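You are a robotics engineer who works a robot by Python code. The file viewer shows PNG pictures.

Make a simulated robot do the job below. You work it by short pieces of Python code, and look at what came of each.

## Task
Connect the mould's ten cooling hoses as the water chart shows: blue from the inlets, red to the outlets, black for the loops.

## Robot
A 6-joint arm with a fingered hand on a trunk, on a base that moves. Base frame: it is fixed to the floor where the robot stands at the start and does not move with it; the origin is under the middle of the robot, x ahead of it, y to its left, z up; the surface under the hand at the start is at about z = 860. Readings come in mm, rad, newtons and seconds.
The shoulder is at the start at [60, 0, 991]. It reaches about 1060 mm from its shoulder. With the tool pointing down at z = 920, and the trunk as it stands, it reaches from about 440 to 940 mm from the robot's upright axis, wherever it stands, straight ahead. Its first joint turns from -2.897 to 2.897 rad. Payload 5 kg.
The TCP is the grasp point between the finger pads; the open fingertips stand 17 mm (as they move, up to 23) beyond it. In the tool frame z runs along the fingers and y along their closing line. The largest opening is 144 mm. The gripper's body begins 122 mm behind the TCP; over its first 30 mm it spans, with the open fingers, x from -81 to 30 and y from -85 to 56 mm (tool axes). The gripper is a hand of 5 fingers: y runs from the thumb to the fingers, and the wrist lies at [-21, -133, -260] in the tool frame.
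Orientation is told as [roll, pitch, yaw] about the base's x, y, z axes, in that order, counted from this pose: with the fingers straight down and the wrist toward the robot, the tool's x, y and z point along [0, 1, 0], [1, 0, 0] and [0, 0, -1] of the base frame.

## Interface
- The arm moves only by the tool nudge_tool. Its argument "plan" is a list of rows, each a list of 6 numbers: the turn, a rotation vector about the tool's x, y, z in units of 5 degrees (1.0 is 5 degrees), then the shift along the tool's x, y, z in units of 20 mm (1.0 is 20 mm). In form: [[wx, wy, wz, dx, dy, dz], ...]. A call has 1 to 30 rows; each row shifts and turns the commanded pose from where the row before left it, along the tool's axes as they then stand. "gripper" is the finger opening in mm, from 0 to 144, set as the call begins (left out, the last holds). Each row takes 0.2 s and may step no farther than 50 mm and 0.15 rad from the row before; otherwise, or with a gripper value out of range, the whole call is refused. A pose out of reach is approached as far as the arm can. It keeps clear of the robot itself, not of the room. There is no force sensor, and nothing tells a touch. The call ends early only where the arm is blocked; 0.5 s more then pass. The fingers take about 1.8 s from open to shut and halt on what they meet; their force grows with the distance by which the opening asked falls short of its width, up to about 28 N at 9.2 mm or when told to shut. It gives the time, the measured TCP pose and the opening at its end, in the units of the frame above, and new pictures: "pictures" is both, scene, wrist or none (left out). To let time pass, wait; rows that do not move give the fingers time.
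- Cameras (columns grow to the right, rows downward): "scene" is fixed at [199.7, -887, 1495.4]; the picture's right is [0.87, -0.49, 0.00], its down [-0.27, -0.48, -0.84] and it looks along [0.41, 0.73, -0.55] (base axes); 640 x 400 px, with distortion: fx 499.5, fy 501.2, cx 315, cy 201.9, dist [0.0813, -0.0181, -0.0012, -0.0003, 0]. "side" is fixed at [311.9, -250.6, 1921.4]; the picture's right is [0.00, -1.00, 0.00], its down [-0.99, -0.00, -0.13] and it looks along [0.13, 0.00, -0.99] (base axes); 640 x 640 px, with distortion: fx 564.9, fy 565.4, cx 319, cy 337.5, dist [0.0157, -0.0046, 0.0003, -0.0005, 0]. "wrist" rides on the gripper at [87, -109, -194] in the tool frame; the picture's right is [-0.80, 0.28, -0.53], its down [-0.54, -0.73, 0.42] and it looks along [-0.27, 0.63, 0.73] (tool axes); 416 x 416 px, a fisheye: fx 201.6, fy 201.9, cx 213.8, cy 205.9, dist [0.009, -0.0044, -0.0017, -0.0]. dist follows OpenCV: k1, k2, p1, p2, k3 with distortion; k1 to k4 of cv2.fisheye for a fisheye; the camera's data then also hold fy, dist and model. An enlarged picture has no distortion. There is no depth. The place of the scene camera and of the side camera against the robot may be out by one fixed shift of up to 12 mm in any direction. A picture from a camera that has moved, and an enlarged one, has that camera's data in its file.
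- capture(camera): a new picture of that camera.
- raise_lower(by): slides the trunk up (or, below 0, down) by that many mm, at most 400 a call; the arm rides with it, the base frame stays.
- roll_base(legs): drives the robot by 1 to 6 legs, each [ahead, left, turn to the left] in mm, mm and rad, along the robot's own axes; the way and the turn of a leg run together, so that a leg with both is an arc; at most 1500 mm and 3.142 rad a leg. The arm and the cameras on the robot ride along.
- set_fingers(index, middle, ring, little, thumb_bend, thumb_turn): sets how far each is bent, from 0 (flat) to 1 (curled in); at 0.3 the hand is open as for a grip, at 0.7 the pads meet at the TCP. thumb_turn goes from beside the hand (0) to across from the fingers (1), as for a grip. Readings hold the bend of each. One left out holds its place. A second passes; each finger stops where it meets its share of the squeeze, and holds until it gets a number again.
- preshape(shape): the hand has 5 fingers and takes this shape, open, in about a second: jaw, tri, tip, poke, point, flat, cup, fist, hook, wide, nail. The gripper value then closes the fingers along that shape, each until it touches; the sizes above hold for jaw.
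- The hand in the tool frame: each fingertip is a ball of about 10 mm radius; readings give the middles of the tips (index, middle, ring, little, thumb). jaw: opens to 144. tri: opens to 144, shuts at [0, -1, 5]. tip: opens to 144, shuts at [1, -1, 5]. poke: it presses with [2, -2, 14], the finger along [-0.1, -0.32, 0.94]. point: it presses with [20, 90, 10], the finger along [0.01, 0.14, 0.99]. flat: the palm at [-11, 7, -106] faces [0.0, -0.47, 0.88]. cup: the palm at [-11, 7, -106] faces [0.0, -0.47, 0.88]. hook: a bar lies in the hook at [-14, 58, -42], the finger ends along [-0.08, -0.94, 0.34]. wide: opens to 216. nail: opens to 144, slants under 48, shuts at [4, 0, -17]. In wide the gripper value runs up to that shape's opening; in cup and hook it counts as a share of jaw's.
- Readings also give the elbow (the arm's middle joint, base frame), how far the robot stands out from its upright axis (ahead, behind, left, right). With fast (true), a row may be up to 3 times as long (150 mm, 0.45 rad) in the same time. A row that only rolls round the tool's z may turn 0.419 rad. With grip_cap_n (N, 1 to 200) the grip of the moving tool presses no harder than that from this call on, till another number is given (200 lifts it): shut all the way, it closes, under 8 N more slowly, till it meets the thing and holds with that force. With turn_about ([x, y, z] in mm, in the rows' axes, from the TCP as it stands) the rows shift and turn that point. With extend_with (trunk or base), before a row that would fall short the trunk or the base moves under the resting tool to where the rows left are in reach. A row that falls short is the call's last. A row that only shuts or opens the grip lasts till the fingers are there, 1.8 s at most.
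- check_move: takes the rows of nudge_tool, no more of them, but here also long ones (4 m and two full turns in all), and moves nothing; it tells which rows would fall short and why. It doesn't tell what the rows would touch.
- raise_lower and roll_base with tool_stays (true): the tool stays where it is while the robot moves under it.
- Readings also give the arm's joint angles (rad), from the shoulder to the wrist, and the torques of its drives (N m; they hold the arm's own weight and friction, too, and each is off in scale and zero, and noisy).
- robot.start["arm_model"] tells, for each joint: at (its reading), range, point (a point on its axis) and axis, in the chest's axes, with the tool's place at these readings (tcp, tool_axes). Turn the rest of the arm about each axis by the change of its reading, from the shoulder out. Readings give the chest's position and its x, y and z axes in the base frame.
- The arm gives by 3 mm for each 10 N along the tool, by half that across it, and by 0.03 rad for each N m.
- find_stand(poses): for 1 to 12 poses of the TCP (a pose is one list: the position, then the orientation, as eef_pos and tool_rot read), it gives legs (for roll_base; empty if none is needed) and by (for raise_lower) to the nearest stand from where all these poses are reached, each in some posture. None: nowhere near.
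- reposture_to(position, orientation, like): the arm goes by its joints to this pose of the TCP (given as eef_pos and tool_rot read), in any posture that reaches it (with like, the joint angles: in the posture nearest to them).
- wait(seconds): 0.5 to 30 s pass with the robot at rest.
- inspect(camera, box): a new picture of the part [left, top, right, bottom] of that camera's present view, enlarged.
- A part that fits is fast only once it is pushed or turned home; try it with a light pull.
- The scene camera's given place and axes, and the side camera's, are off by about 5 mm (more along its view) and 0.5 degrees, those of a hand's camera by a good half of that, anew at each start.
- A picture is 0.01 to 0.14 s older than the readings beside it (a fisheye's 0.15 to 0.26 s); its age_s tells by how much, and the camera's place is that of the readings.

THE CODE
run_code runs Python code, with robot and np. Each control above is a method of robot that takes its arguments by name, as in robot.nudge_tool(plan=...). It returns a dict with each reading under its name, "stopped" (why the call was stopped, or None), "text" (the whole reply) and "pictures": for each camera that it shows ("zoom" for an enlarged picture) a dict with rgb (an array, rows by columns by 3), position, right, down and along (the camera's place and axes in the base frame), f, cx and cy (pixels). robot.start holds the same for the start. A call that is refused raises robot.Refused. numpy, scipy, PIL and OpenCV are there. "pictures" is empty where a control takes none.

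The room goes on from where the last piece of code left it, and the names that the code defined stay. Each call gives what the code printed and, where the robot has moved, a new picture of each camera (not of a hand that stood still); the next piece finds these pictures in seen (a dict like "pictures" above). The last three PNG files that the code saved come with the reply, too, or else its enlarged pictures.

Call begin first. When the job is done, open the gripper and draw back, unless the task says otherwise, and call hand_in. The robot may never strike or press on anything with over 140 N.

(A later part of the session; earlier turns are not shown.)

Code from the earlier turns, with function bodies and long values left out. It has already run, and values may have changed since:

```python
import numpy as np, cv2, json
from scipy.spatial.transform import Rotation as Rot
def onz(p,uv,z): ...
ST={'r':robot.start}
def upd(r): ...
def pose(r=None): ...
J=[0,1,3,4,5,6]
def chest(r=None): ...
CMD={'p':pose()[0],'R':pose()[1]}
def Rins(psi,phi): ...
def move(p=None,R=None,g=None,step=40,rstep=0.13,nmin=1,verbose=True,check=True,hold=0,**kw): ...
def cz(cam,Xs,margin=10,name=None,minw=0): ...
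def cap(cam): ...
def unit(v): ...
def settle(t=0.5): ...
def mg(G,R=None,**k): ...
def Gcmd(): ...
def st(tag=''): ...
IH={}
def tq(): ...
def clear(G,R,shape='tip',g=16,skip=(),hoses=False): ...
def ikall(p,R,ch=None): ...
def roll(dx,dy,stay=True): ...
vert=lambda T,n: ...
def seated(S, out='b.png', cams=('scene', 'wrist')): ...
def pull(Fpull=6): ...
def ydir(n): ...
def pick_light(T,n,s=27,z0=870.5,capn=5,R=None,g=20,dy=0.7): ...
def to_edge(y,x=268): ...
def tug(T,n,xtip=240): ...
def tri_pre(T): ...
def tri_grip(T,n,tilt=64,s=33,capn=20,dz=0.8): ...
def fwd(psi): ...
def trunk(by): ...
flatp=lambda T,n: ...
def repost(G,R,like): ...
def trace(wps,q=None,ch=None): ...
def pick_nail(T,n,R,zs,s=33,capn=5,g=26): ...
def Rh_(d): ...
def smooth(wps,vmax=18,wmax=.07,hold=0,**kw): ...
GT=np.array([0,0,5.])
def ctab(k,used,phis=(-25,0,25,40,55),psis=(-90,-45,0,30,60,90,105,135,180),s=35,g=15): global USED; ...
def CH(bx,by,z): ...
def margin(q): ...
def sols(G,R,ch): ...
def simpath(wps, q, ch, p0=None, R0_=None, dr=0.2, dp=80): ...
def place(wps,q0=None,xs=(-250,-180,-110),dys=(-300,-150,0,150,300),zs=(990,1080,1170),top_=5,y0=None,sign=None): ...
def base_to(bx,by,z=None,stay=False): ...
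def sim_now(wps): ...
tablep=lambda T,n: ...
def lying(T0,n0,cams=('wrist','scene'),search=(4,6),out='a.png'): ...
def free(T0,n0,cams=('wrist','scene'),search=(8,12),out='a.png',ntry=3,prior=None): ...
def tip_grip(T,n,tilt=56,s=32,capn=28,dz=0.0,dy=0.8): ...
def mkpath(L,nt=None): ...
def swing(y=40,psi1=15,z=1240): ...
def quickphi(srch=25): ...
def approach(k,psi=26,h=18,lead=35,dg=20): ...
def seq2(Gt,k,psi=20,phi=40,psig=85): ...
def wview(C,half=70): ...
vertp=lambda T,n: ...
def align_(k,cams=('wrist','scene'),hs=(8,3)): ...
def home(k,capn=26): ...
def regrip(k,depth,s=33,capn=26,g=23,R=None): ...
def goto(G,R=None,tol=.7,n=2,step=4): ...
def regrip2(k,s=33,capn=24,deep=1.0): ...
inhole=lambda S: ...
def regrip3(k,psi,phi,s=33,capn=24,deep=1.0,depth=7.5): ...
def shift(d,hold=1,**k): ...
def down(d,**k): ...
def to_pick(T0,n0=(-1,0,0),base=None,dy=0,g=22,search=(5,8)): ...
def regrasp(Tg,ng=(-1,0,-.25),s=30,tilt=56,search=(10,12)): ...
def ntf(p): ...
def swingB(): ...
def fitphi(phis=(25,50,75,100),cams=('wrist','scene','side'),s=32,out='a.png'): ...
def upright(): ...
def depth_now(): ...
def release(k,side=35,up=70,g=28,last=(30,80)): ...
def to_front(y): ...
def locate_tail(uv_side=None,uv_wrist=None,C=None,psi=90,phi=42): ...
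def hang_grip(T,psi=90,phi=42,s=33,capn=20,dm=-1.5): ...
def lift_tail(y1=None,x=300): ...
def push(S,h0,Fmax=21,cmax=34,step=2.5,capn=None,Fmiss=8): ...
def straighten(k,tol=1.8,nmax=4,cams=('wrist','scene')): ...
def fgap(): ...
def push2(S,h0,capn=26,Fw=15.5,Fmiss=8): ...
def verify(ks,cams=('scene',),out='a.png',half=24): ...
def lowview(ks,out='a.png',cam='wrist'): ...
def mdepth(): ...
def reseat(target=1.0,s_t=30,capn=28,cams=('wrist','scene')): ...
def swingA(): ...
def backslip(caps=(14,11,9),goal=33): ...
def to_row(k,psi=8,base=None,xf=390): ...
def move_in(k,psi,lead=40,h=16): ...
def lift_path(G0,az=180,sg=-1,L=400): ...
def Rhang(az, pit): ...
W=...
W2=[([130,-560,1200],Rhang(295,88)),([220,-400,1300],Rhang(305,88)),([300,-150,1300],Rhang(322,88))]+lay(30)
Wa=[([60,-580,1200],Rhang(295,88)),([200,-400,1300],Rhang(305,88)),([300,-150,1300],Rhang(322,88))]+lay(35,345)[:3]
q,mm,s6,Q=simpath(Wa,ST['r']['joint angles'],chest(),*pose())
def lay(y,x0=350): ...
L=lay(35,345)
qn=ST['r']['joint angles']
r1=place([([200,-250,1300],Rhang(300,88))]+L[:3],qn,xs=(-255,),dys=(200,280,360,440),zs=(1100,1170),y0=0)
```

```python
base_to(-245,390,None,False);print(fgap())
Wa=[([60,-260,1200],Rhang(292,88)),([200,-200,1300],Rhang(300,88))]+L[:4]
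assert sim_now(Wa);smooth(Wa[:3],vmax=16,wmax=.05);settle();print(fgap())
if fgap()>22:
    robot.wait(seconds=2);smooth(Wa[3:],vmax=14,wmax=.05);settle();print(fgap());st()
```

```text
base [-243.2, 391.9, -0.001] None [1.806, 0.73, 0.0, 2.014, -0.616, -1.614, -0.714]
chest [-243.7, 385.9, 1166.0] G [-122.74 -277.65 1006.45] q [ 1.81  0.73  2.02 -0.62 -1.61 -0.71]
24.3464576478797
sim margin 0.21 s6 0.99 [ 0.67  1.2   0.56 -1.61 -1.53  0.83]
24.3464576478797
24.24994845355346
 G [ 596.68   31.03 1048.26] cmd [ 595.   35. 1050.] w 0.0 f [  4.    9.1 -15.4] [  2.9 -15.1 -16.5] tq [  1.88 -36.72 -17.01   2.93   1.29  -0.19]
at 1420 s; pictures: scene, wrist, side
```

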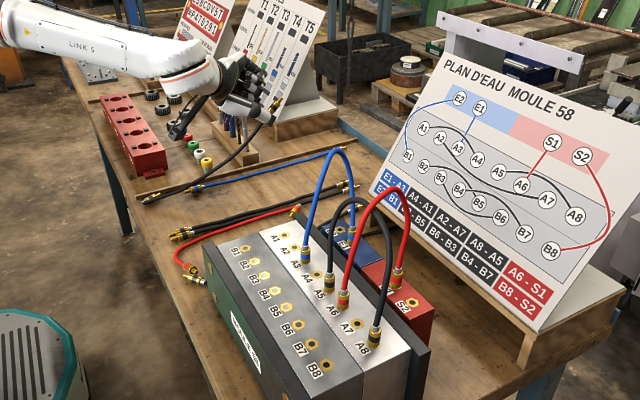

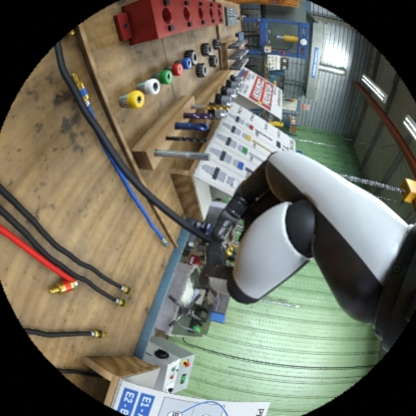

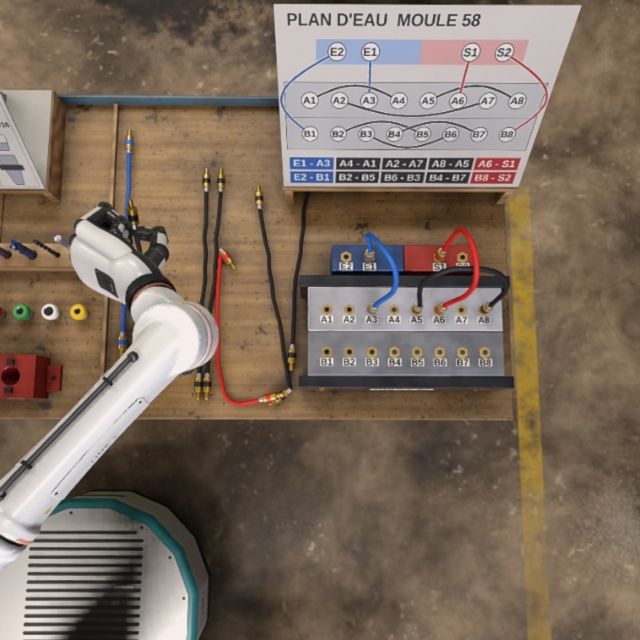

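```python
Wb=[([500,-10,1150],Rhang(335,66)),([500,-45,1170],Rhang(335,68))]
assert sim_now(Wb);smooth(Wb,vmax=14,wmax=.05);settle();print(fgap())
p=cz('scene',[[290,150,868],[520,150,868],[290,-60,868],[520,-60,1000]],5,'a.png')
```

```text
sim margin 0.67 s6 1.11 [ 0.82  0.64  1.38 -1.34 -1.17  0.21]
24.24994845355346
at 1424 s; pictures: scene, wrist, side, a.png
```

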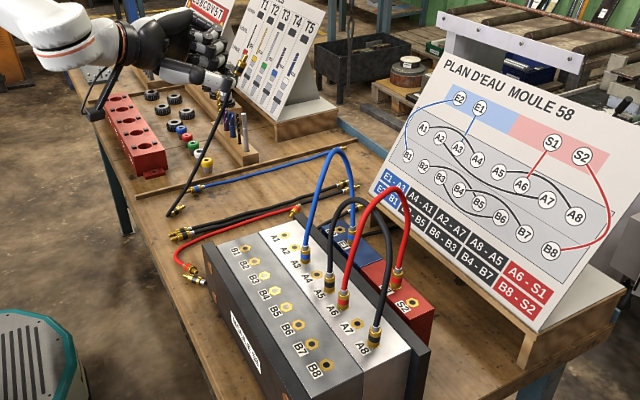

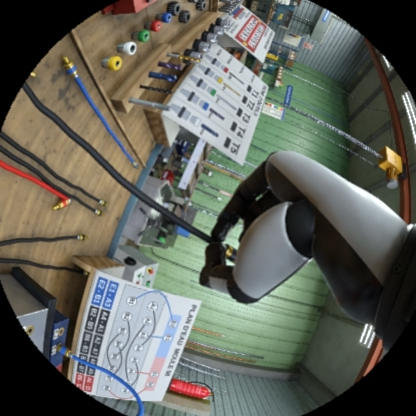

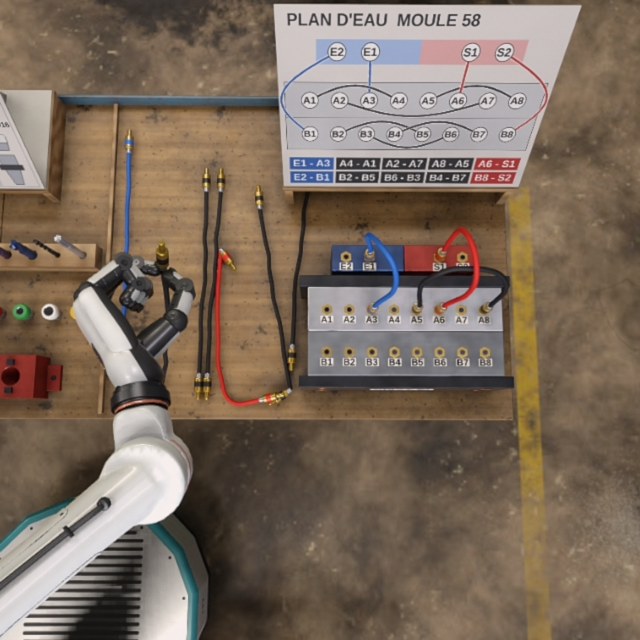

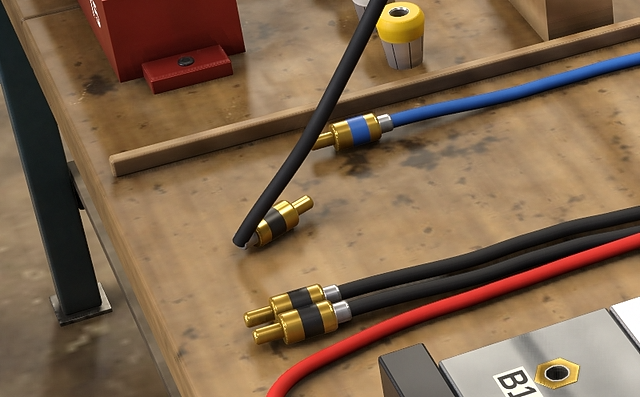

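```python
Wb=[([430,-25,1240],Rhang(328,80)),([400,-20,1280],Rhang(325,86))]
assert sim_now(Wb);smooth(Wb,vmax=10,wmax=.05);robot.wait(seconds=2);settle();print(fgap())
p=cz('scene',[[290,150,868],[520,150,868],[290,-60,868],[520,-60,1000]],5,'a.png')
```

```text
sim margin 0.62 s6 1.14 [ 0.88  0.22  1.9  -0.93 -1.17 -0.27]
23.546337294789605
at 1431 s; pictures: scene, wrist, side, a.png
```

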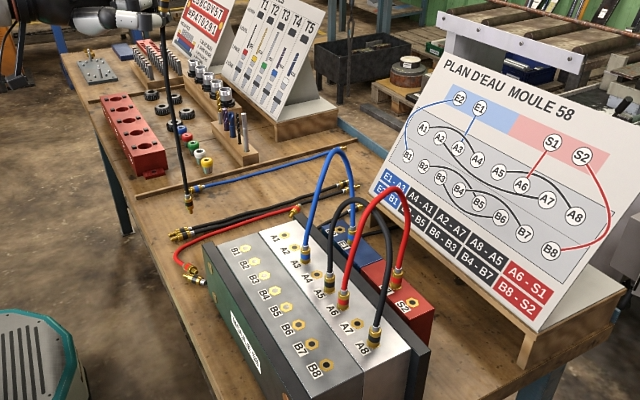

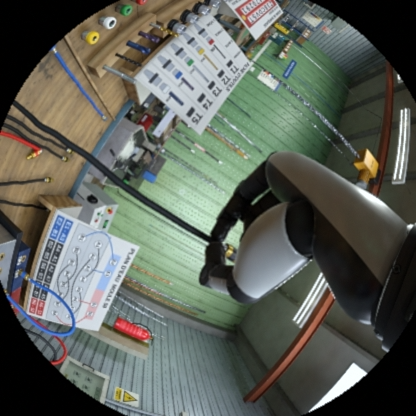

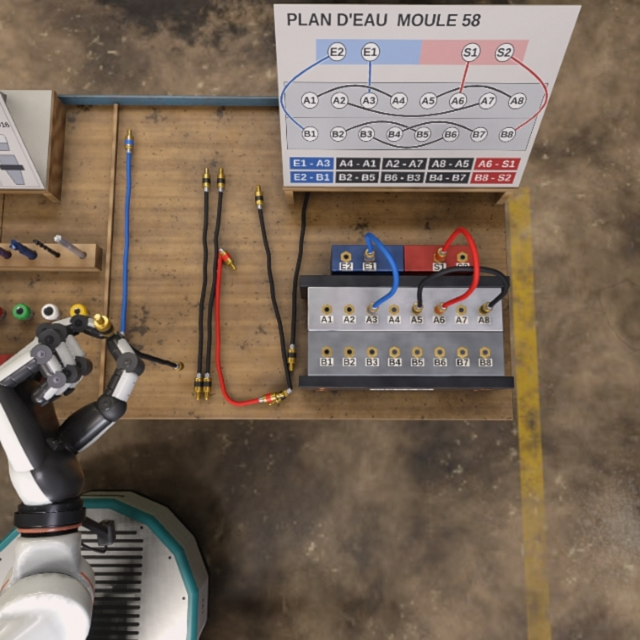

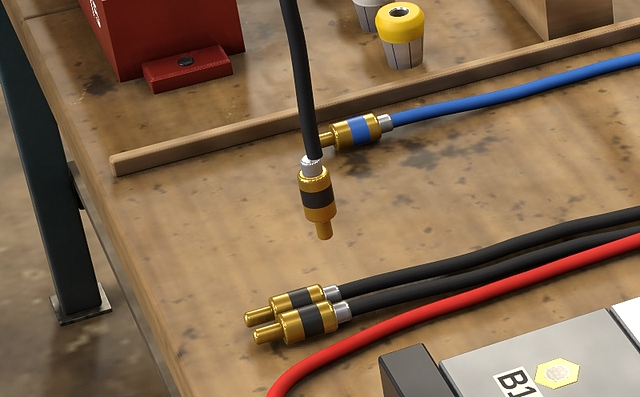

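```python
Wb=[([350,22,1275],Rhang(322,86)),([352,22,1256],Rhang(322,86)),([385,22,1246],Rhang(324,85)),([440,24,1230],Rhang(328,80)),([520,28,1178],Rhang(338,70))]
assert sim_now(Wb);smooth(Wb[:2],vmax=10,wmax=.05);robot.wait(seconds=1.5);smooth(Wb[2:],vmax=10,wmax=.05);settle();print(fgap())
p=cz('scene',[[290,150,868],[520,150,868],[290,-60,868],[520,-60,1000]],5,'a.png')
```

```text
sim margin 0.41 s6 1.08 [ 0.72  0.56  1.51 -1.27 -1.12  0.1 ]
24.24788650583799
at 1447 s; pictures: scene, wrist, side, a.png
```

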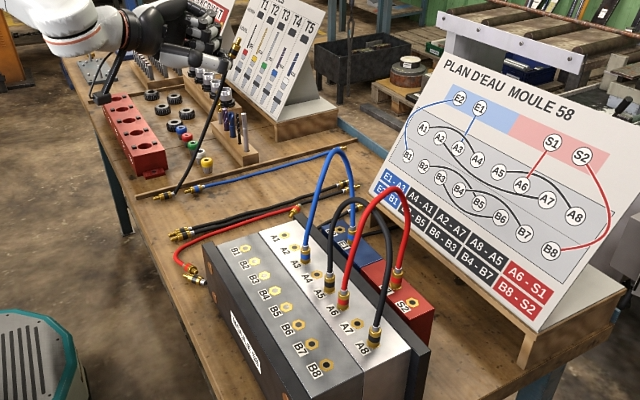

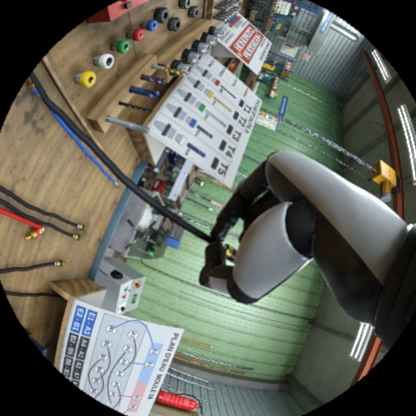

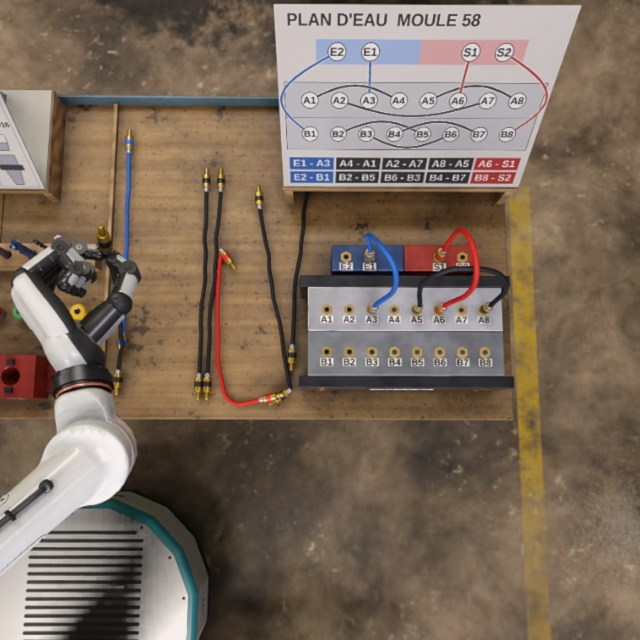

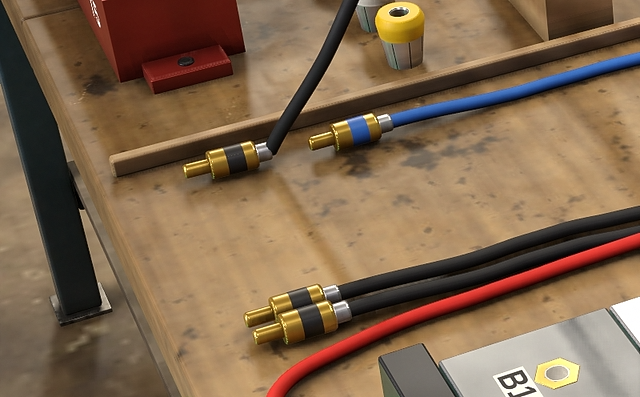

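```python
Wb=[([470,-50,1178],Rhang(325,70)),([410,-110,1178],Rhang(305,72))]
assert sim_now(Wb);smooth(Wb,vmax=10,wmax=.05);settle();print(fgap())
p=cz('scene',[[290,150,868],[520,150,868],[290,-60,868],[520,-60,1000]],5,'a.png')
```

```text
sim margin 0.77 s6 0.70 [ 0.83  0.38  1.8  -0.89 -0.7  -0.36]
24.24788650583799
at 1452 s; pictures: scene, wrist, side, a.png
```

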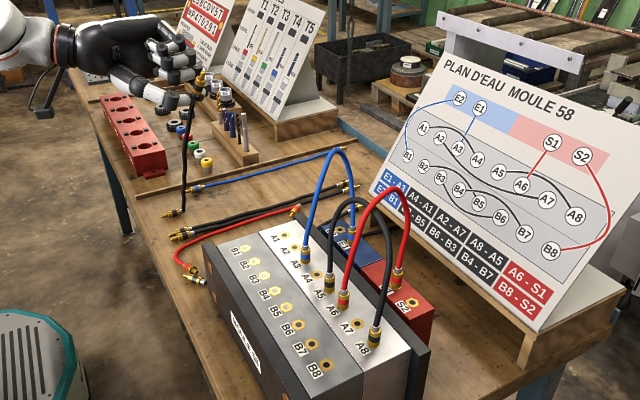

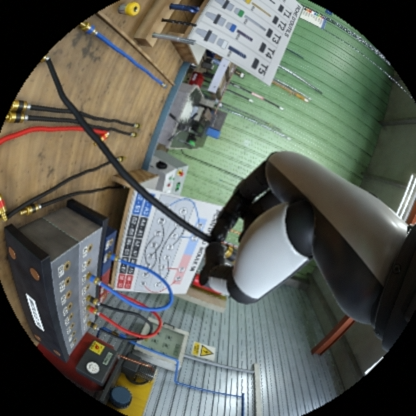

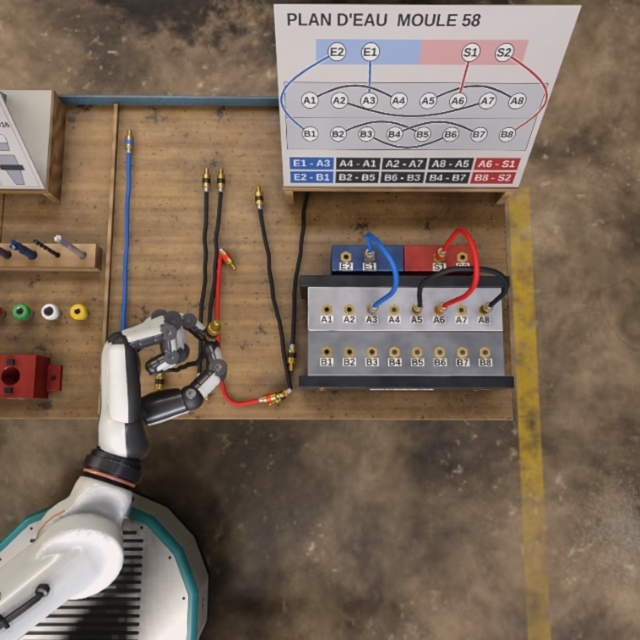

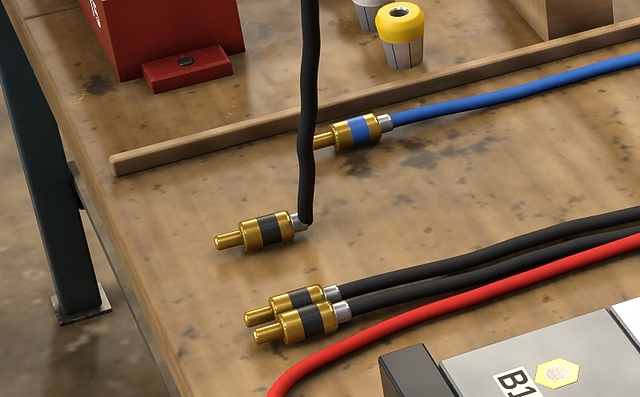

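```python
Wb=[([500,-40,1178],Rhang(330,70)),([580,5,1135],Rhang(342,62))]
assert sim_now(Wb);smooth(Wb,vmax=12,wmax=.05);settle()
base_to(-70,170,1130,True);print(fgap())
Wc=[([660,20,1055],Rhang(352,48)),([715,28,965],Rhang(358,30)),([738,30,888],Rhang(360,14))]
assert sim_now(Wc);smooth(Wc,vmax=12,wmax=.05);settle();st()
mg(Gcmd()+[0,0,-9],verbose=False,step=4);move(g=40,verbose=False,hold=4,grip_cap_n=200);mg(Gcmd()+[0,0,70],verbose=False,step=12)
smooth([([560,60,1100],Rins(80,15))],vmax=35,wmax=.1);settle()
upd(robot.preshape(shape='tip'));GT[:]=[0,0,5];settle();CMD['p'],CMD['R']=pose();move(g=22,verbose=False,hold=3);st()
```

```text
sim margin 0.71 s6 0.80 [ 0.7   0.85  1.06 -1.5  -1.19  0.47]
base [-67.0, 161.5, -0.007] None [0.559, 0.131, 0.0, 2.159, -1.204, -1.005, -0.056]
chest [-70.3, 163.5, 1131.3] G [ 579.41    1.44 1134.68] q [ 0.56  0.07  2.13 -1.28 -1.    0.07]
24.24788650583799
sim margin 0.10 s6 1.02 [ 0.35  1.33  0.45 -1.92 -1.73  1.54]
 G [740.19  25.83 888.71] cmd [738.  30. 888.] w 0.0 f [  4.    9.1 -15.4] [  2.9 -14.7 -16.9] tq [  1.71 -37.19 -15.89   2.2    0.93  -0.33]
 G [ 570.34   56.92 1079.49] cmd [ 571.28   57.16 1079.57] w 21.9 f [ 1.2 21.5  5.5] [  0.5 -22.3   4. ] tq [  1.71 -23.9  -15.44   2.13   0.74  -0.35]
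at 1486 s; pictures: scene, wrist, side
```

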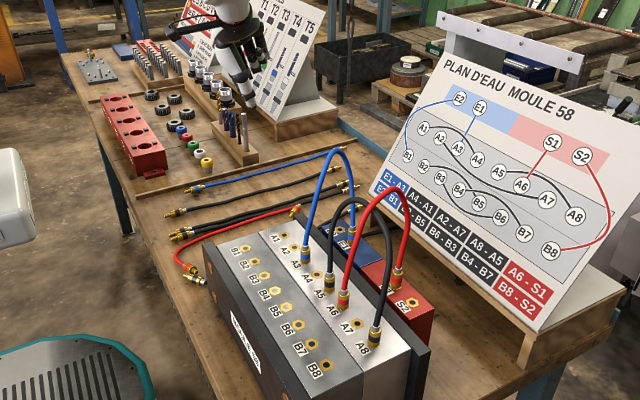

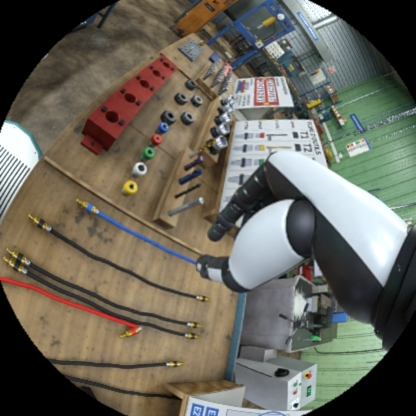

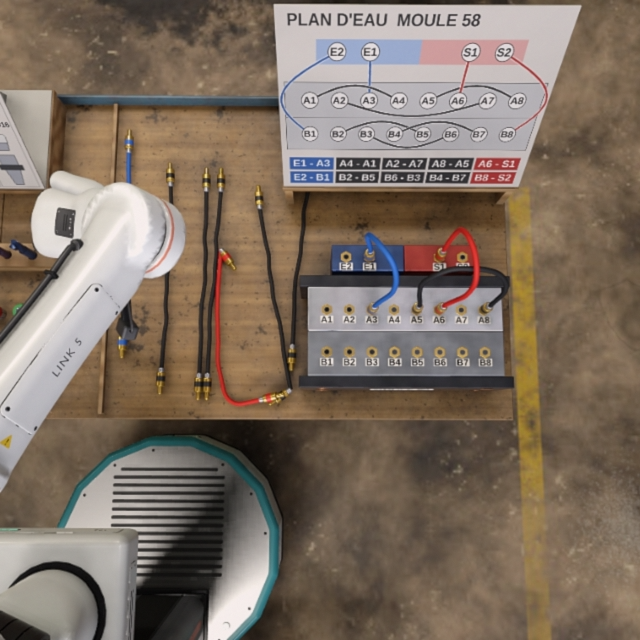

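```python
base_to(-235,55,1150,True)
p=cap('side');X=onz(p,[159.5,395],868);X2=onz(p,[161,368],868);print(X,X2)
T,n=to_pick([X[0],X[1],868],X-X2,search=(6,10))
n=unit([n[0],n[1],0]);ok=pick_light(T,n,g=20);print(ok)
if ok: to_edge(T[1]-3,x=260)
```

```text
base [-233.0, 56.3, -0.001] None [0.183, 0.778, 0.0, 0.963, -2.026, -1.461, 1.712]
chest [-233.3, 57.8, 1148.7] G [ 572.53   57.03 1077.89] q [ 0.18  0.78  0.96 -2.03 -1.46  1.71]
[347.68  31.45 868.  ] [397.19  30.65 868.  ]
sim margin 0.54 s6 1.05 [ 0.34  0.5   2.   -2.08 -1.2   1.06]
lying [350.11  34.87 868.54] [-1.    0.03  0.01] ([0.44, 0.52], [0.2, 0.6])
down [377.06  32.71 873.35] F [0.38 1.36 5.83] w 21.1
closed w 10.6 lifted w 10.7 [376.1  34.7 876.8]
True
edge w 0.1
at 1512 s; pictures: scene, wrist, side, a.png
```

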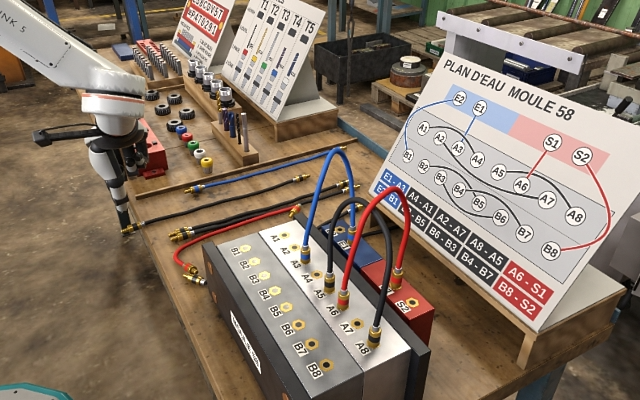

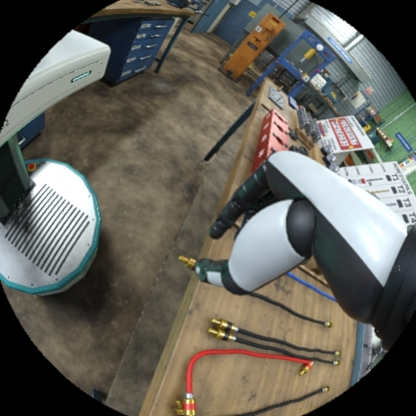

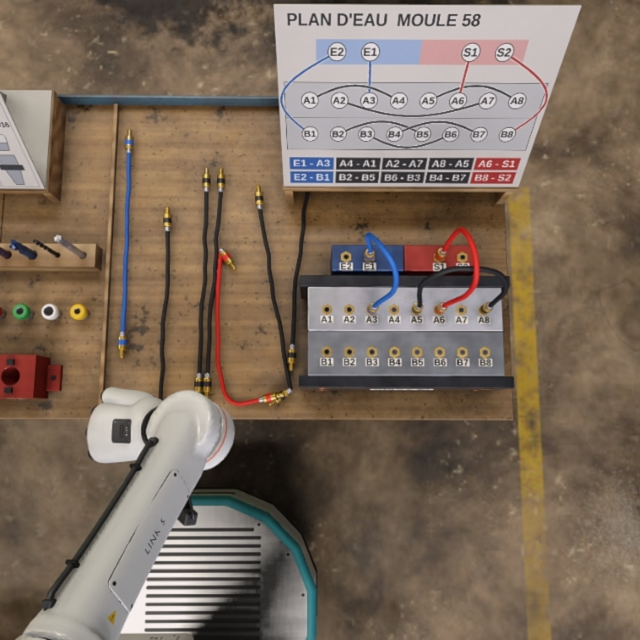

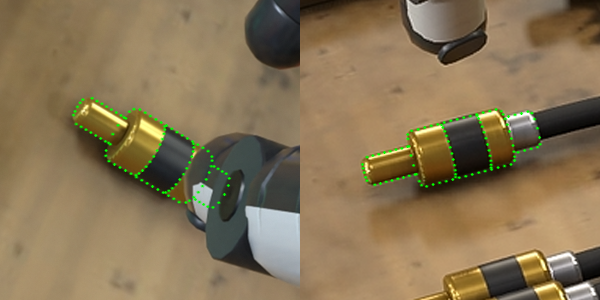

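```python
def edge_regrasp(Tg,s=31.5):
    T,n=free(Tg,[-1,0,-.08],search=(13,12))
    if min(IH['sc'])<.3: print('plug not found');return False
    T1=tug(T,n,xtip=231)+[2,0,-10] if T[0]>243 else T
    T,n,ok=regrasp(T1,s=s)
    if not ok: return False
    for i in range(2):
        d,m,s_=mdepth();print('depth %.1f s %.1f'%(d,s_))
        if 0<d<2.4 and abs(s_-s)<1.8: break
        reseat(1.2,s)
    return min(IH['sc'])>.28 and ST['r']['grip_width']>7
ok=edge_regrasp([259,31,862]);print(ok);st()
```

```text
plug [261.07  32.1  862.69] [-1.   -0.03 -0.07] droop 4 ([0.33, 0.6], [0.4, 1.1])
tug w 14.0
plug [233.66  35.8  844.43] [-0.96 -0.   -0.27] droop 16 ([0.53, 0.57], [0.4, 1.3])
clear {'table': 2, 'rack': 59, 'mould': 104}
err [-2.69 -0.6  -0.29]
w 13.4 11.0 [1.8, 13.0, 5.2] [-0.3, -16.5, 3.1]
tip [232.29  33.92 849.58] n [-0.96  0.01 -0.28] ([0.46, 0.39], [0.0, 0.0]) | tool T [24.37 -2.79 24.33] n [0.64 0.01 0.77] phi 39.9 s 30.6 off [ 3.96 -1.26 -3.3 ] w 11.0
depth 5.2 s 30.6
shift [-0.25  0.01  4.04] w 13.5 11.1 gap 27.478900996946727
tip [232.75  35.92 847.95] n [-0.96 -0.05 -0.27] ([0.41, 0.34], [0.2, 0.7]) | tool T [20.2  -1.51 29.2 ] n [ 0.65 -0.05  0.76] phi 40.4 s 31.6 off [-1.32 -0.95  1.06] w 11.1
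depth -1.6956473465719255
depth -1.7 s 31.6
shift [ 0.72 -0.01 -2.81] w 7.1 4.7 gap 29.173104051506073
tip [232.67  33.12 848.17] n [-0.96 -0.15 -0.25] ([0.48, 0.38], [0.3, 1.0]) | tool T [22.03 -4.19 26.07] n [ 0.66 -0.15  0.74] phi 41.6 s 30.4 off [ 1.63  0.37 -1.37] w 4.7
depth 2.1341707931062524
False
 G [262.36  37.24 853.64] cmd [262.04  36.17 853.9 ] w 4.7 f [ 2.2 14.4  5.9] [ -1.3 -14.5   4. ] tq [  1.91 -28.77 -11.42   1.15  -1.06  -0.51]
at 1541 s; pictures: scene, wrist, side, b.png, a.png
```

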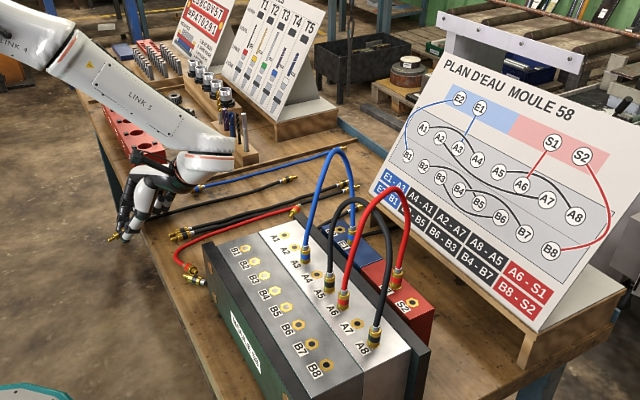

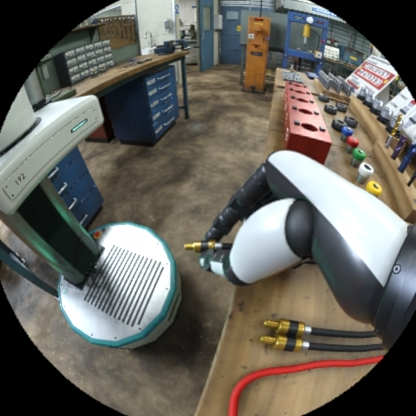

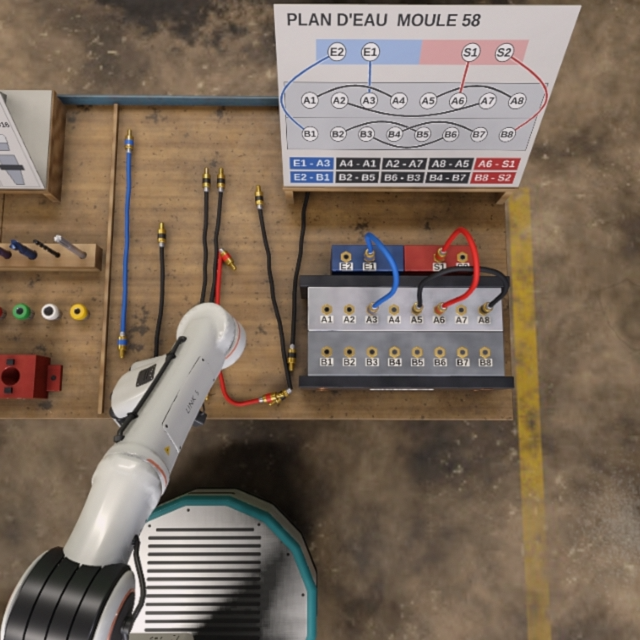

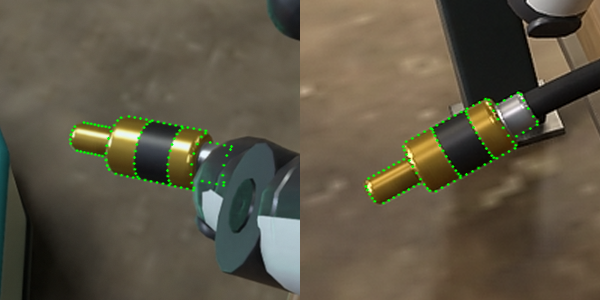

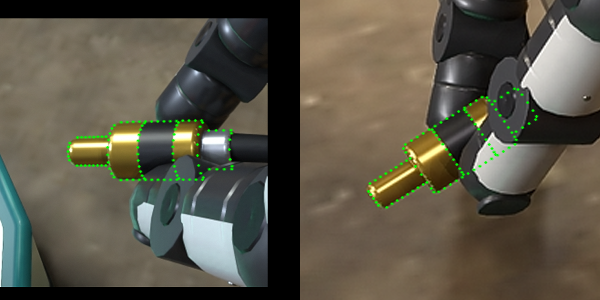

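```python
def mdepth():
    g=np.array([0.6,0,5.]);n=IH['n'].copy();n[1]=0;n=unit(n);T=IH['T']*[1,0,1];s=(T-g)@n;m=unit(np.cross([0,1.,0],n));return (T-g)@m,m,s
print(mdepth())
W=swingA();assert sim_now(W)
smooth(W,vmax=18,wmax=.06);settle();ph=fitphi((45,70,95),s=31);print(mdepth());st()
```

```text
(np.float64(2.0551187021203847), array([ 0.75,  0.  , -0.66]), np.float64(29.980638174960845))
sim margin 0.18 s6 0.82 [-0.09  0.45  1.93  1.11 -1.65 -1.05]
phi 72.5 s 32.5 ny 0.04 off [ 2.39 -2.16 -7.26] ([0.1, 0.13, 0.19], [0.0, 0.0, 0.0]) w 3.6 lean az 174 deg 44
(np.float64(9.778669421988024), array([ 0.3 ,  0.  , -0.95]), np.float64(33.3191301799925))
 G [ 541.37  -76.04 1261.96] cmd [ 540.  -80. 1265.] w 3.6 f [3.1 6.  4.3] [ 0.9 -7.7  2.1] tq [  2.16 -26.16 -15.5   -1.61  -2.85  -0.26]
at 1559 s; pictures: scene, wrist, side, a.png
```

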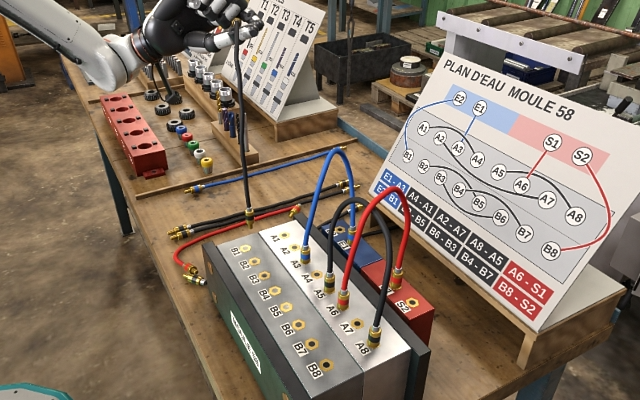

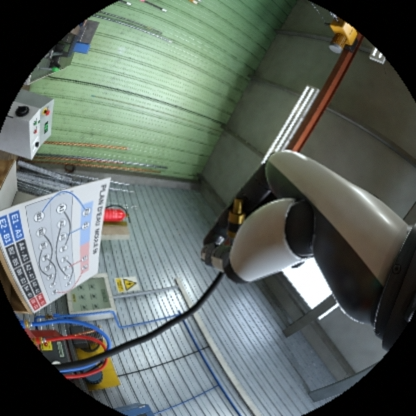

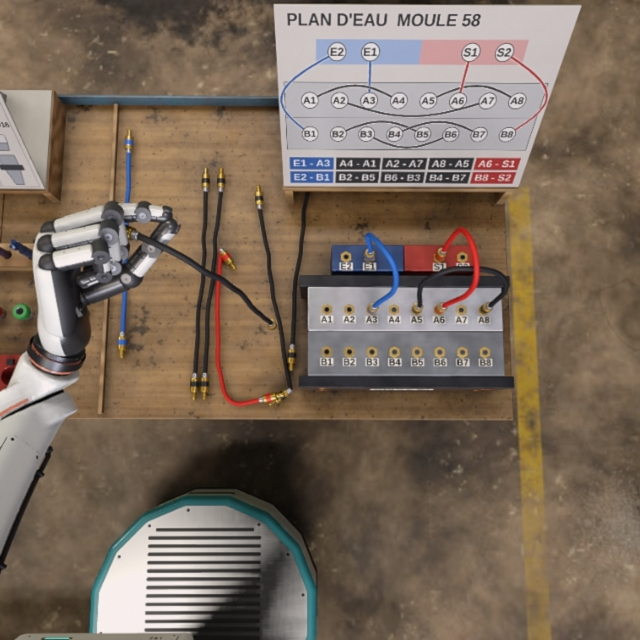

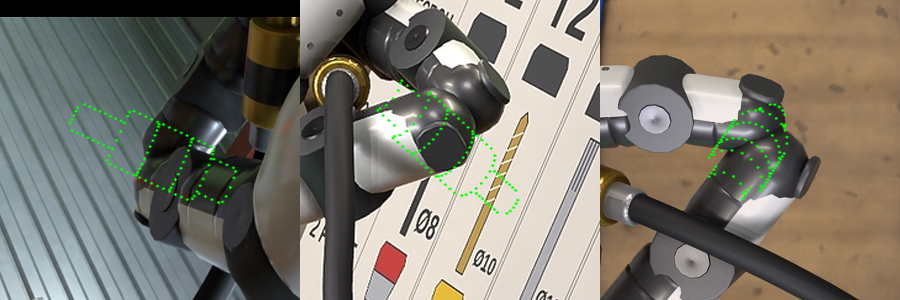

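```python
R=CMD['R'];zt=R[:,2];print(np.degrees(np.arctan2(zt[1],zt[0])),np.degrees(np.arcsin(zt[2])),R@np.array([-21,-133,-260]),R@np.array([87,-109,-194]))
def Rz(a): return Rot.from_rotvec([0,0,np.radians(a)]).as_matrix()
for yaw in (30,45,60):
    R2=Rz(yaw)@R;W=[([600,20,1275],Rz(yaw/2)@R),([700,85,1270],R2),([695,85,1245],R2),([600,70,1195],R2),([480,55,1090],R2),([400,45,980],R2),([365,40,930],R2)]
    print(yaw,[list(clear(*w,g=0).items())[0] for w in W]);sim_now(W)
r=place(W,xs=(-255,-200),dys=(55,150,250,350),zs=(1000,1080,1150),y0=0)
```

```text
-65.27437409109382 4.727792814618945 [-215.11  180.64  -82.62] [-109.66  150.15 -150.05]
30 [('rack', 116), ('rack', 109), ('rack', 84), ('rack', 37), ('rack', 11), ('rack', 1), ('rack', 9)]
sim margin -1.00 s6 0.00 [-0.23  1.29  2.1   2.86 -2.86  2.91]
45 [('rack', 121), ('rack', 118), ('rack', 95), ('rack', 64), ('rack', 60), ('rack', 21), ('rack', 28)]
sim margin -1.00 s6 0.00 [-0.03  1.34  2.12  2.86 -2.86  3.  ]
60 [('rack', 130), ('rack', 143), ('rack', 124), ('rack', 107), ('table', 61), ('rack', 44), ('table', 28)]
sim margin -1.00 s6 0.00 [ 0.24  1.52  2.03  2.86 -2.86  3.  ]
  0.40 base(-255,250,1000) m0.40 s6 1.10 [ 0.33  0.33  1.65 -0.05 -1.04 -0.48] [ 0.81  0.76  2.11 -0.22 -2.46  0.14]
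  0.36 base(-255,350,1080) m0.36 s6 1.29 [ 0.49  0.53  1.58 -0.12 -1.24 -0.31] [ 0.95  1.05  1.75 -0.3  -2.5   0.25]
  0.34 base(-255,350,1000) m0.34 s6 1.14 [ 0.49  0.44  1.49 -0.23 -1.06 -0.27] [ 0.95  0.85  1.86 -0.31 -2.44  0.3 ]
  0.33 base(-255,350,1150) m0.33 s6 1.42 [ 0.49  0.62  1.62 -0.04 -1.39 -0.32] [ 0.95  1.23  1.62 -0.29 -2.53  0.22]
  0.32 base(-255,250,1080) m0.32 s6 1.27 [ 0.33  0.42  1.73  0.05 -1.24 -0.48] [ 0.81  0.98  2.   -0.2  -2.54  0.1 ]
at 1559 s; pictures: none, as the robot has not moved
```

```python
base_to(-248,280,None,True)
assert sim_now(W[:2]);smooth(W[:2],vmax=14,wmax=.04);base_to(-248,280,1020,True)
if sim_now(W[2:]):
    smooth(W[2:5],vmax=14,wmax=.05);settle()
    p=cz('scene',[[330,150,868],[780,150,868],[330,-60,868],[780,-60,1100]],5,'a.png')
```

```text
base [-254.3, 279.3, 0.006] None [0.332, 0.539, 0.0, 1.778, 0.644, -1.426, -0.869]
chest [-249.4, 279.4, 1148.6] G [ 540.96  -79.44 1263.15] q [ 0.33  0.54  1.78  0.64 -1.43 -0.87]
sim margin 0.76 s6 1.40 [ 0.44  0.9   1.14 -0.42 -1.49  0.18]
chest [-248.9, 279.2, 1019.6] G [ 698.     87.06 1267.56] q [ 0.44  0.77  1.03 -0.56 -1.3   0.3 ]
sim margin 0.38 s6 1.36 [ 0.87  0.83  2.03 -0.25 -2.49  0.18]
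at 1582 s; pictures: scene, wrist, side, a.png
```

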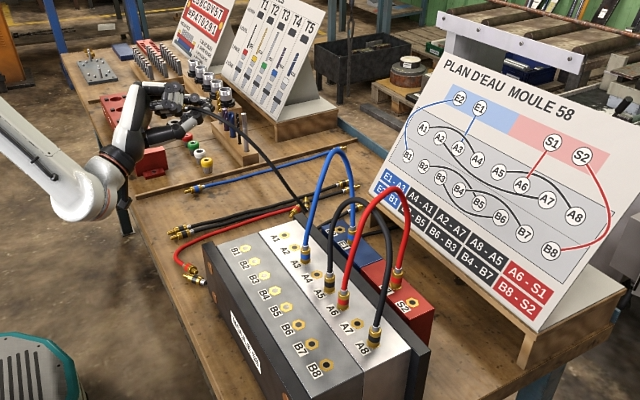

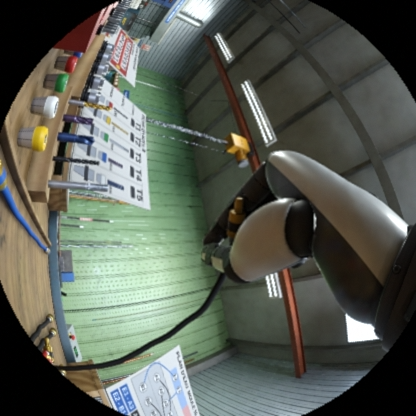

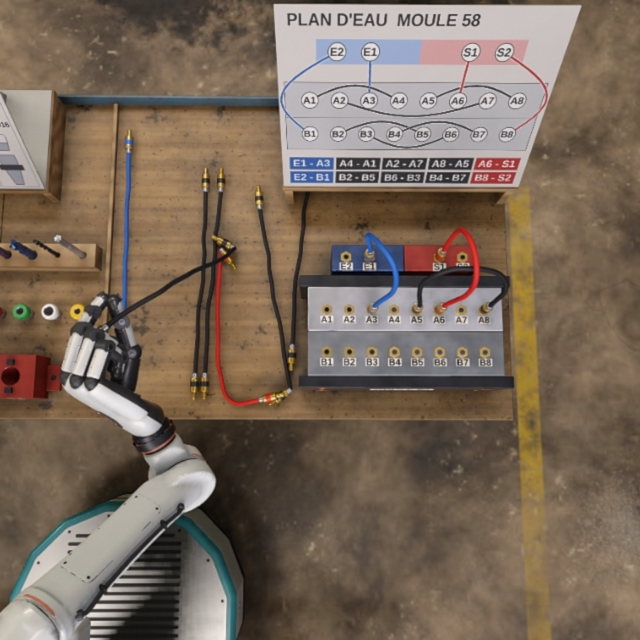

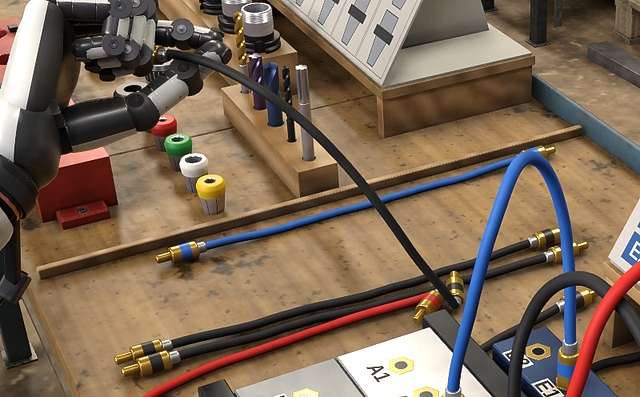

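```python
R3=Rz(100)@R
W=[([540,30,1180],R2),([570,10,1270],R2),([590,20,1275],R3)]
Wn=[([590,20,1235],R3),([520,20,1180],R3),([440,22,1080],R3),([390,25,980],R3),([365,25,930],R3)]
print([list(clear(*w,g=0).items())[0] for w in W+Wn])
if sim_now(W): smooth(W,vmax=14,wmax=.05);robot.wait(seconds=2);settle()
sim_now(Wn);r=place(Wn,xs=(-255,-200),dys=(-50,50,150,250,350),zs=(950,1020,1100),y0=0)
p=cz('scene',[[450,150,868],[780,150,868],[450,-100,868],[780,-100,1000]],5,'a.png')
```

```text
[('rack', 139), ('rack', 197), ('mould', 166), ('mould', 126), ('mould', 71), ('mould', 13), ('table', 14), ('table', 5)]
sim margin -1.00 s6 0.00 [ 0.68  1.33  0.03 -0.5  -1.92  1.33]
sim margin -1.00 s6 0.00 [ 0.67  1.19  0.41 -0.29 -2.29  1.39]
  0.30 base(-255,-50,950) m0.30 s6 1.96 [ 0.27  0.69  1.09 -0.53 -1.87  0.83] [ 0.39  0.66  2.07 -0.34 -2.57  0.4 ]
  0.25 base(-255,-50,1020) m0.25 s6 2.05 [ 0.27  0.73  1.19 -0.48 -1.96  0.75] [ 0.39  0.84  2.   -0.35 -2.61  0.31]
  0.22 base(-255,-50,1100) m0.22 s6 2.14 [ 0.27  0.82  1.25 -0.44 -2.05  0.66] [ 0.39  1.06  1.88 -0.37 -2.64  0.23]
  0.22 base(-200,-50,950) m0.22 s6 2.05 [ 0.29  0.52  1.36 -0.49 -1.96  0.8 ] [ 0.44  0.59  2.22 -0.36 -2.64  0.37]
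  0.19 base(-200,-50,1020) m0.19 s6 2.14 [ 0.29  0.58  1.45 -0.45 -2.05  0.71] [ 0.44  0.79  2.15 -0.4  -2.67  0.25]
at 1582 s; pictures: a.png
```

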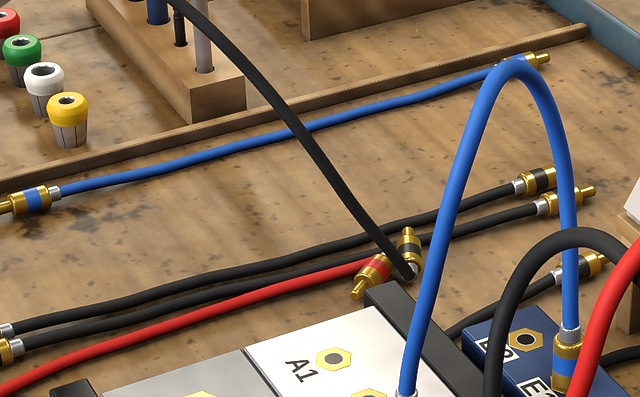

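```python
R3=Rz(92)@R
W=[([540,45,1180],R2),([560,50,1270],R2)]
Wm=[([560,50,1270],R2),([590,65,1275],R3),([590,65,1235],R3),([520,62,1180],R3),([440,58,1080],R3),([385,55,980],R3),([360,55,935],R3)]
print([list(clear(*w,g=0).items())[0] for w in Wm]);sim_now(W)
r=place(Wm,xs=(-255,-200),dys=(-50,20,90,160),zs=(950,1020,1100),y0=0)
```

```text
[('rack', 166), ('mould', 176), ('mould', 138), ('mould', 88), ('table', 51), ('table', 47), ('table', 17)]
sim margin 0.79 s6 1.60 [ 0.59  0.46  1.54 -0.48 -1.6   0.35]
  0.33 base(-255,20,950) m0.33 s6 1.34 [ 0.13  0.15  1.78 -0.35 -1.16 -0.08] [ 0.46  0.61  2.16 -0.33 -2.53  0.32]
  0.33 base(-255,-50,950) m0.33 s6 1.23 [-0.01  0.14  1.79 -0.25 -1.07 -0.25] [ 0.3   0.57  2.24 -0.26 -2.45  0.2 ]
  0.32 base(-255,-50,1020) m0.32 s6 1.37 [-0.01  0.21  1.89 -0.14 -1.24 -0.29] [ 0.3   0.77  2.17 -0.24 -2.54  0.14]
  0.28 base(-255,20,1020) m0.28 s6 1.47 [ 0.13  0.22  1.87 -0.24 -1.32 -0.14] [ 0.46  0.8   2.09 -0.33 -2.59  0.24]
  0.25 base(-200,20,950) m0.25 s6 1.39 [ 0.15  0.01  1.95 -0.35 -1.19 -0.07] [ 0.53  0.54  2.3  -0.35 -2.61  0.31]
at 1582 s; pictures: none, as the robot has not moved
```

```python
smooth(W,vmax=14,wmax=.05);base_to(-248,20,1000,True)
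assert sim_now(Wm[1:]);smooth(Wm[1:2],vmax=14,wmax=.04);robot.wait(seconds=2);settle()
p=cz('scene',[[450,150,868],[780,150,868],[450,-100,868],[780,-100,1000]],5,'a.png')
```

```text
base [-248.1, 18.7, -0.003] None [0.138, 0.197, 0.0, 1.895, -0.253, -1.326, -0.129]
chest [-246.6, 18.7, 1000.6] G [ 558.99   47.49 1268.45] q [ 0.14  0.18  1.87 -0.28 -1.28 -0.12]
sim margin 0.28 s6 1.44 [ 0.46  0.74  2.13 -0.33 -2.58  0.25]
at 1601 s; pictures: scene, wrist, side, a.png
```

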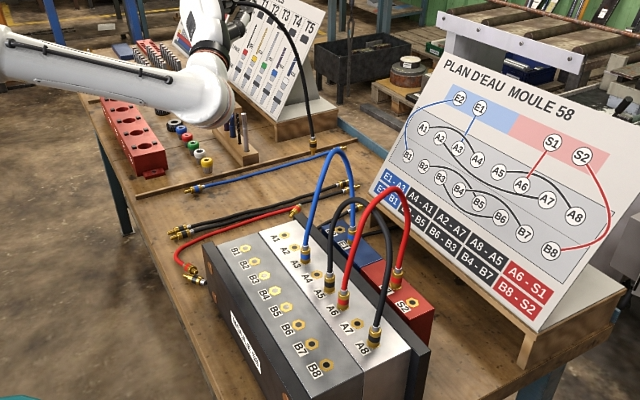

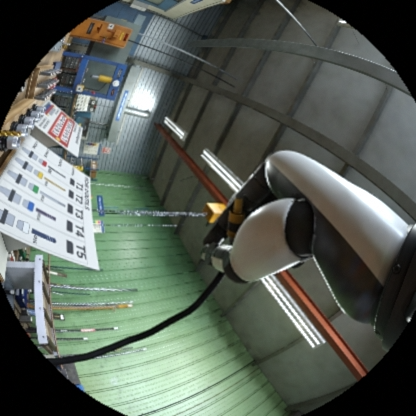

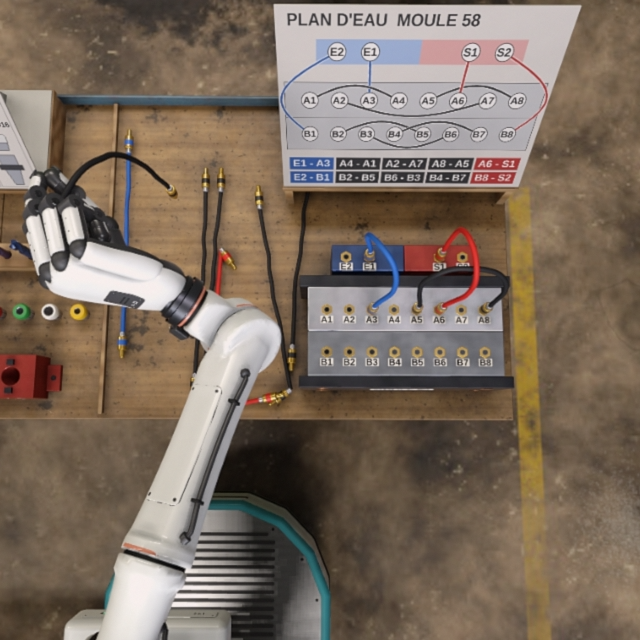

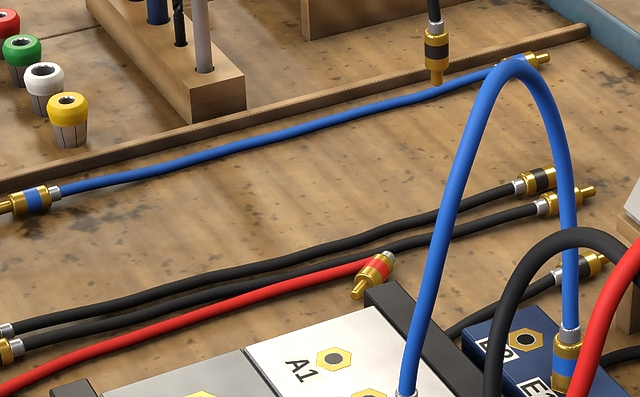

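```python
Wn=[([625,90,1200],R3),([590,88,1175],R3),([520,82,1120],R3),([450,72,1050],R3),([400,62,980],R3),([380,55,938],R3)]
print([list(clear(*w,g=0).items())[0] for w in Wn]);assert sim_now(Wn);smooth(Wn,vmax=12,wmax=.04);settle();st()
p=cz('scene',[[330,150,868],[780,150,868],[330,-100,868],[780,-100,950]],5,'a.png')
```

```text
[('mould', 118), ('mould', 97), ('mould', 54), ('table', 20), ('table', 34), ('table', 12)]
sim margin 0.31 s6 1.79 [ 0.45  0.75  2.08 -0.32 -2.56  0.27]
 G [379.69  53.55 935.46] cmd [380.  55. 938.] w 3.6 f [3.1 6.  4.3] [ 0.9 -7.7  2.1] tq [  1.8  -23.74  -7.67   0.82  -0.19  -0.28]
at 1614 s; pictures: scene, wrist, side, a.png
```

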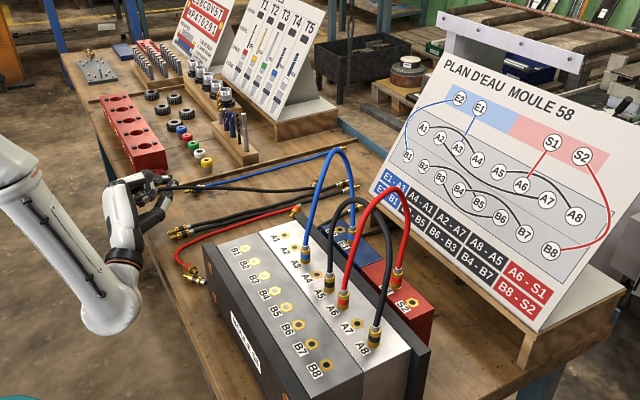

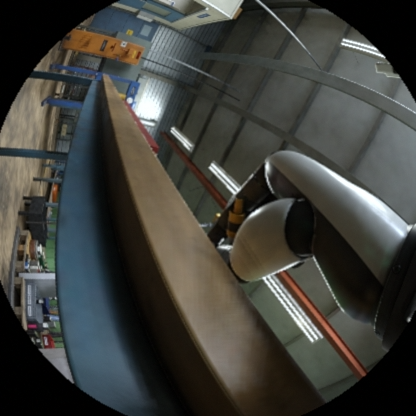

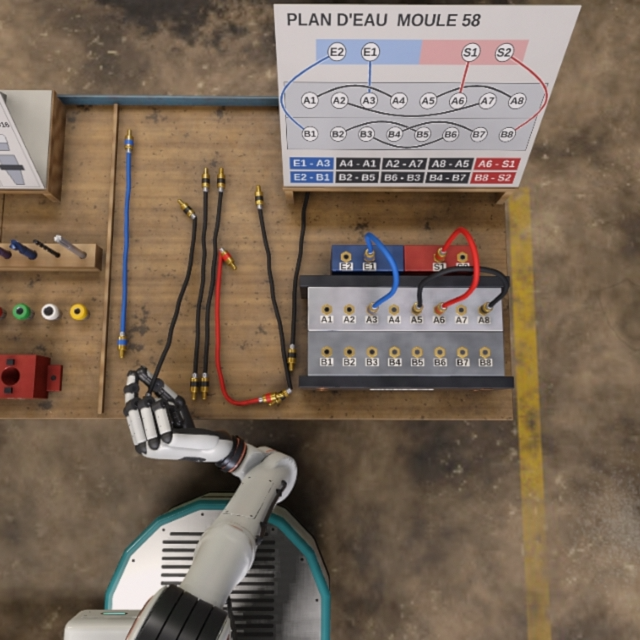

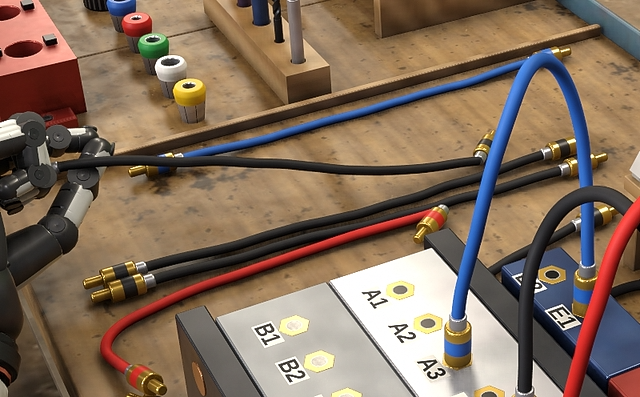

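```python
print(clear(Gcmd(),CMD['R'],g=60))
move(g=60,verbose=False,hold=6,grip_cap_n=200);settle()
p=cz('scene',[[290,150,868],[480,150,868],[290,-100,868],[480,-100,980]],5,'a.png')
```

```text
{'table': 12, 'rack': 71, 'mould': 111}
at 1617 s; pictures: scene, wrist, side, a.png
```

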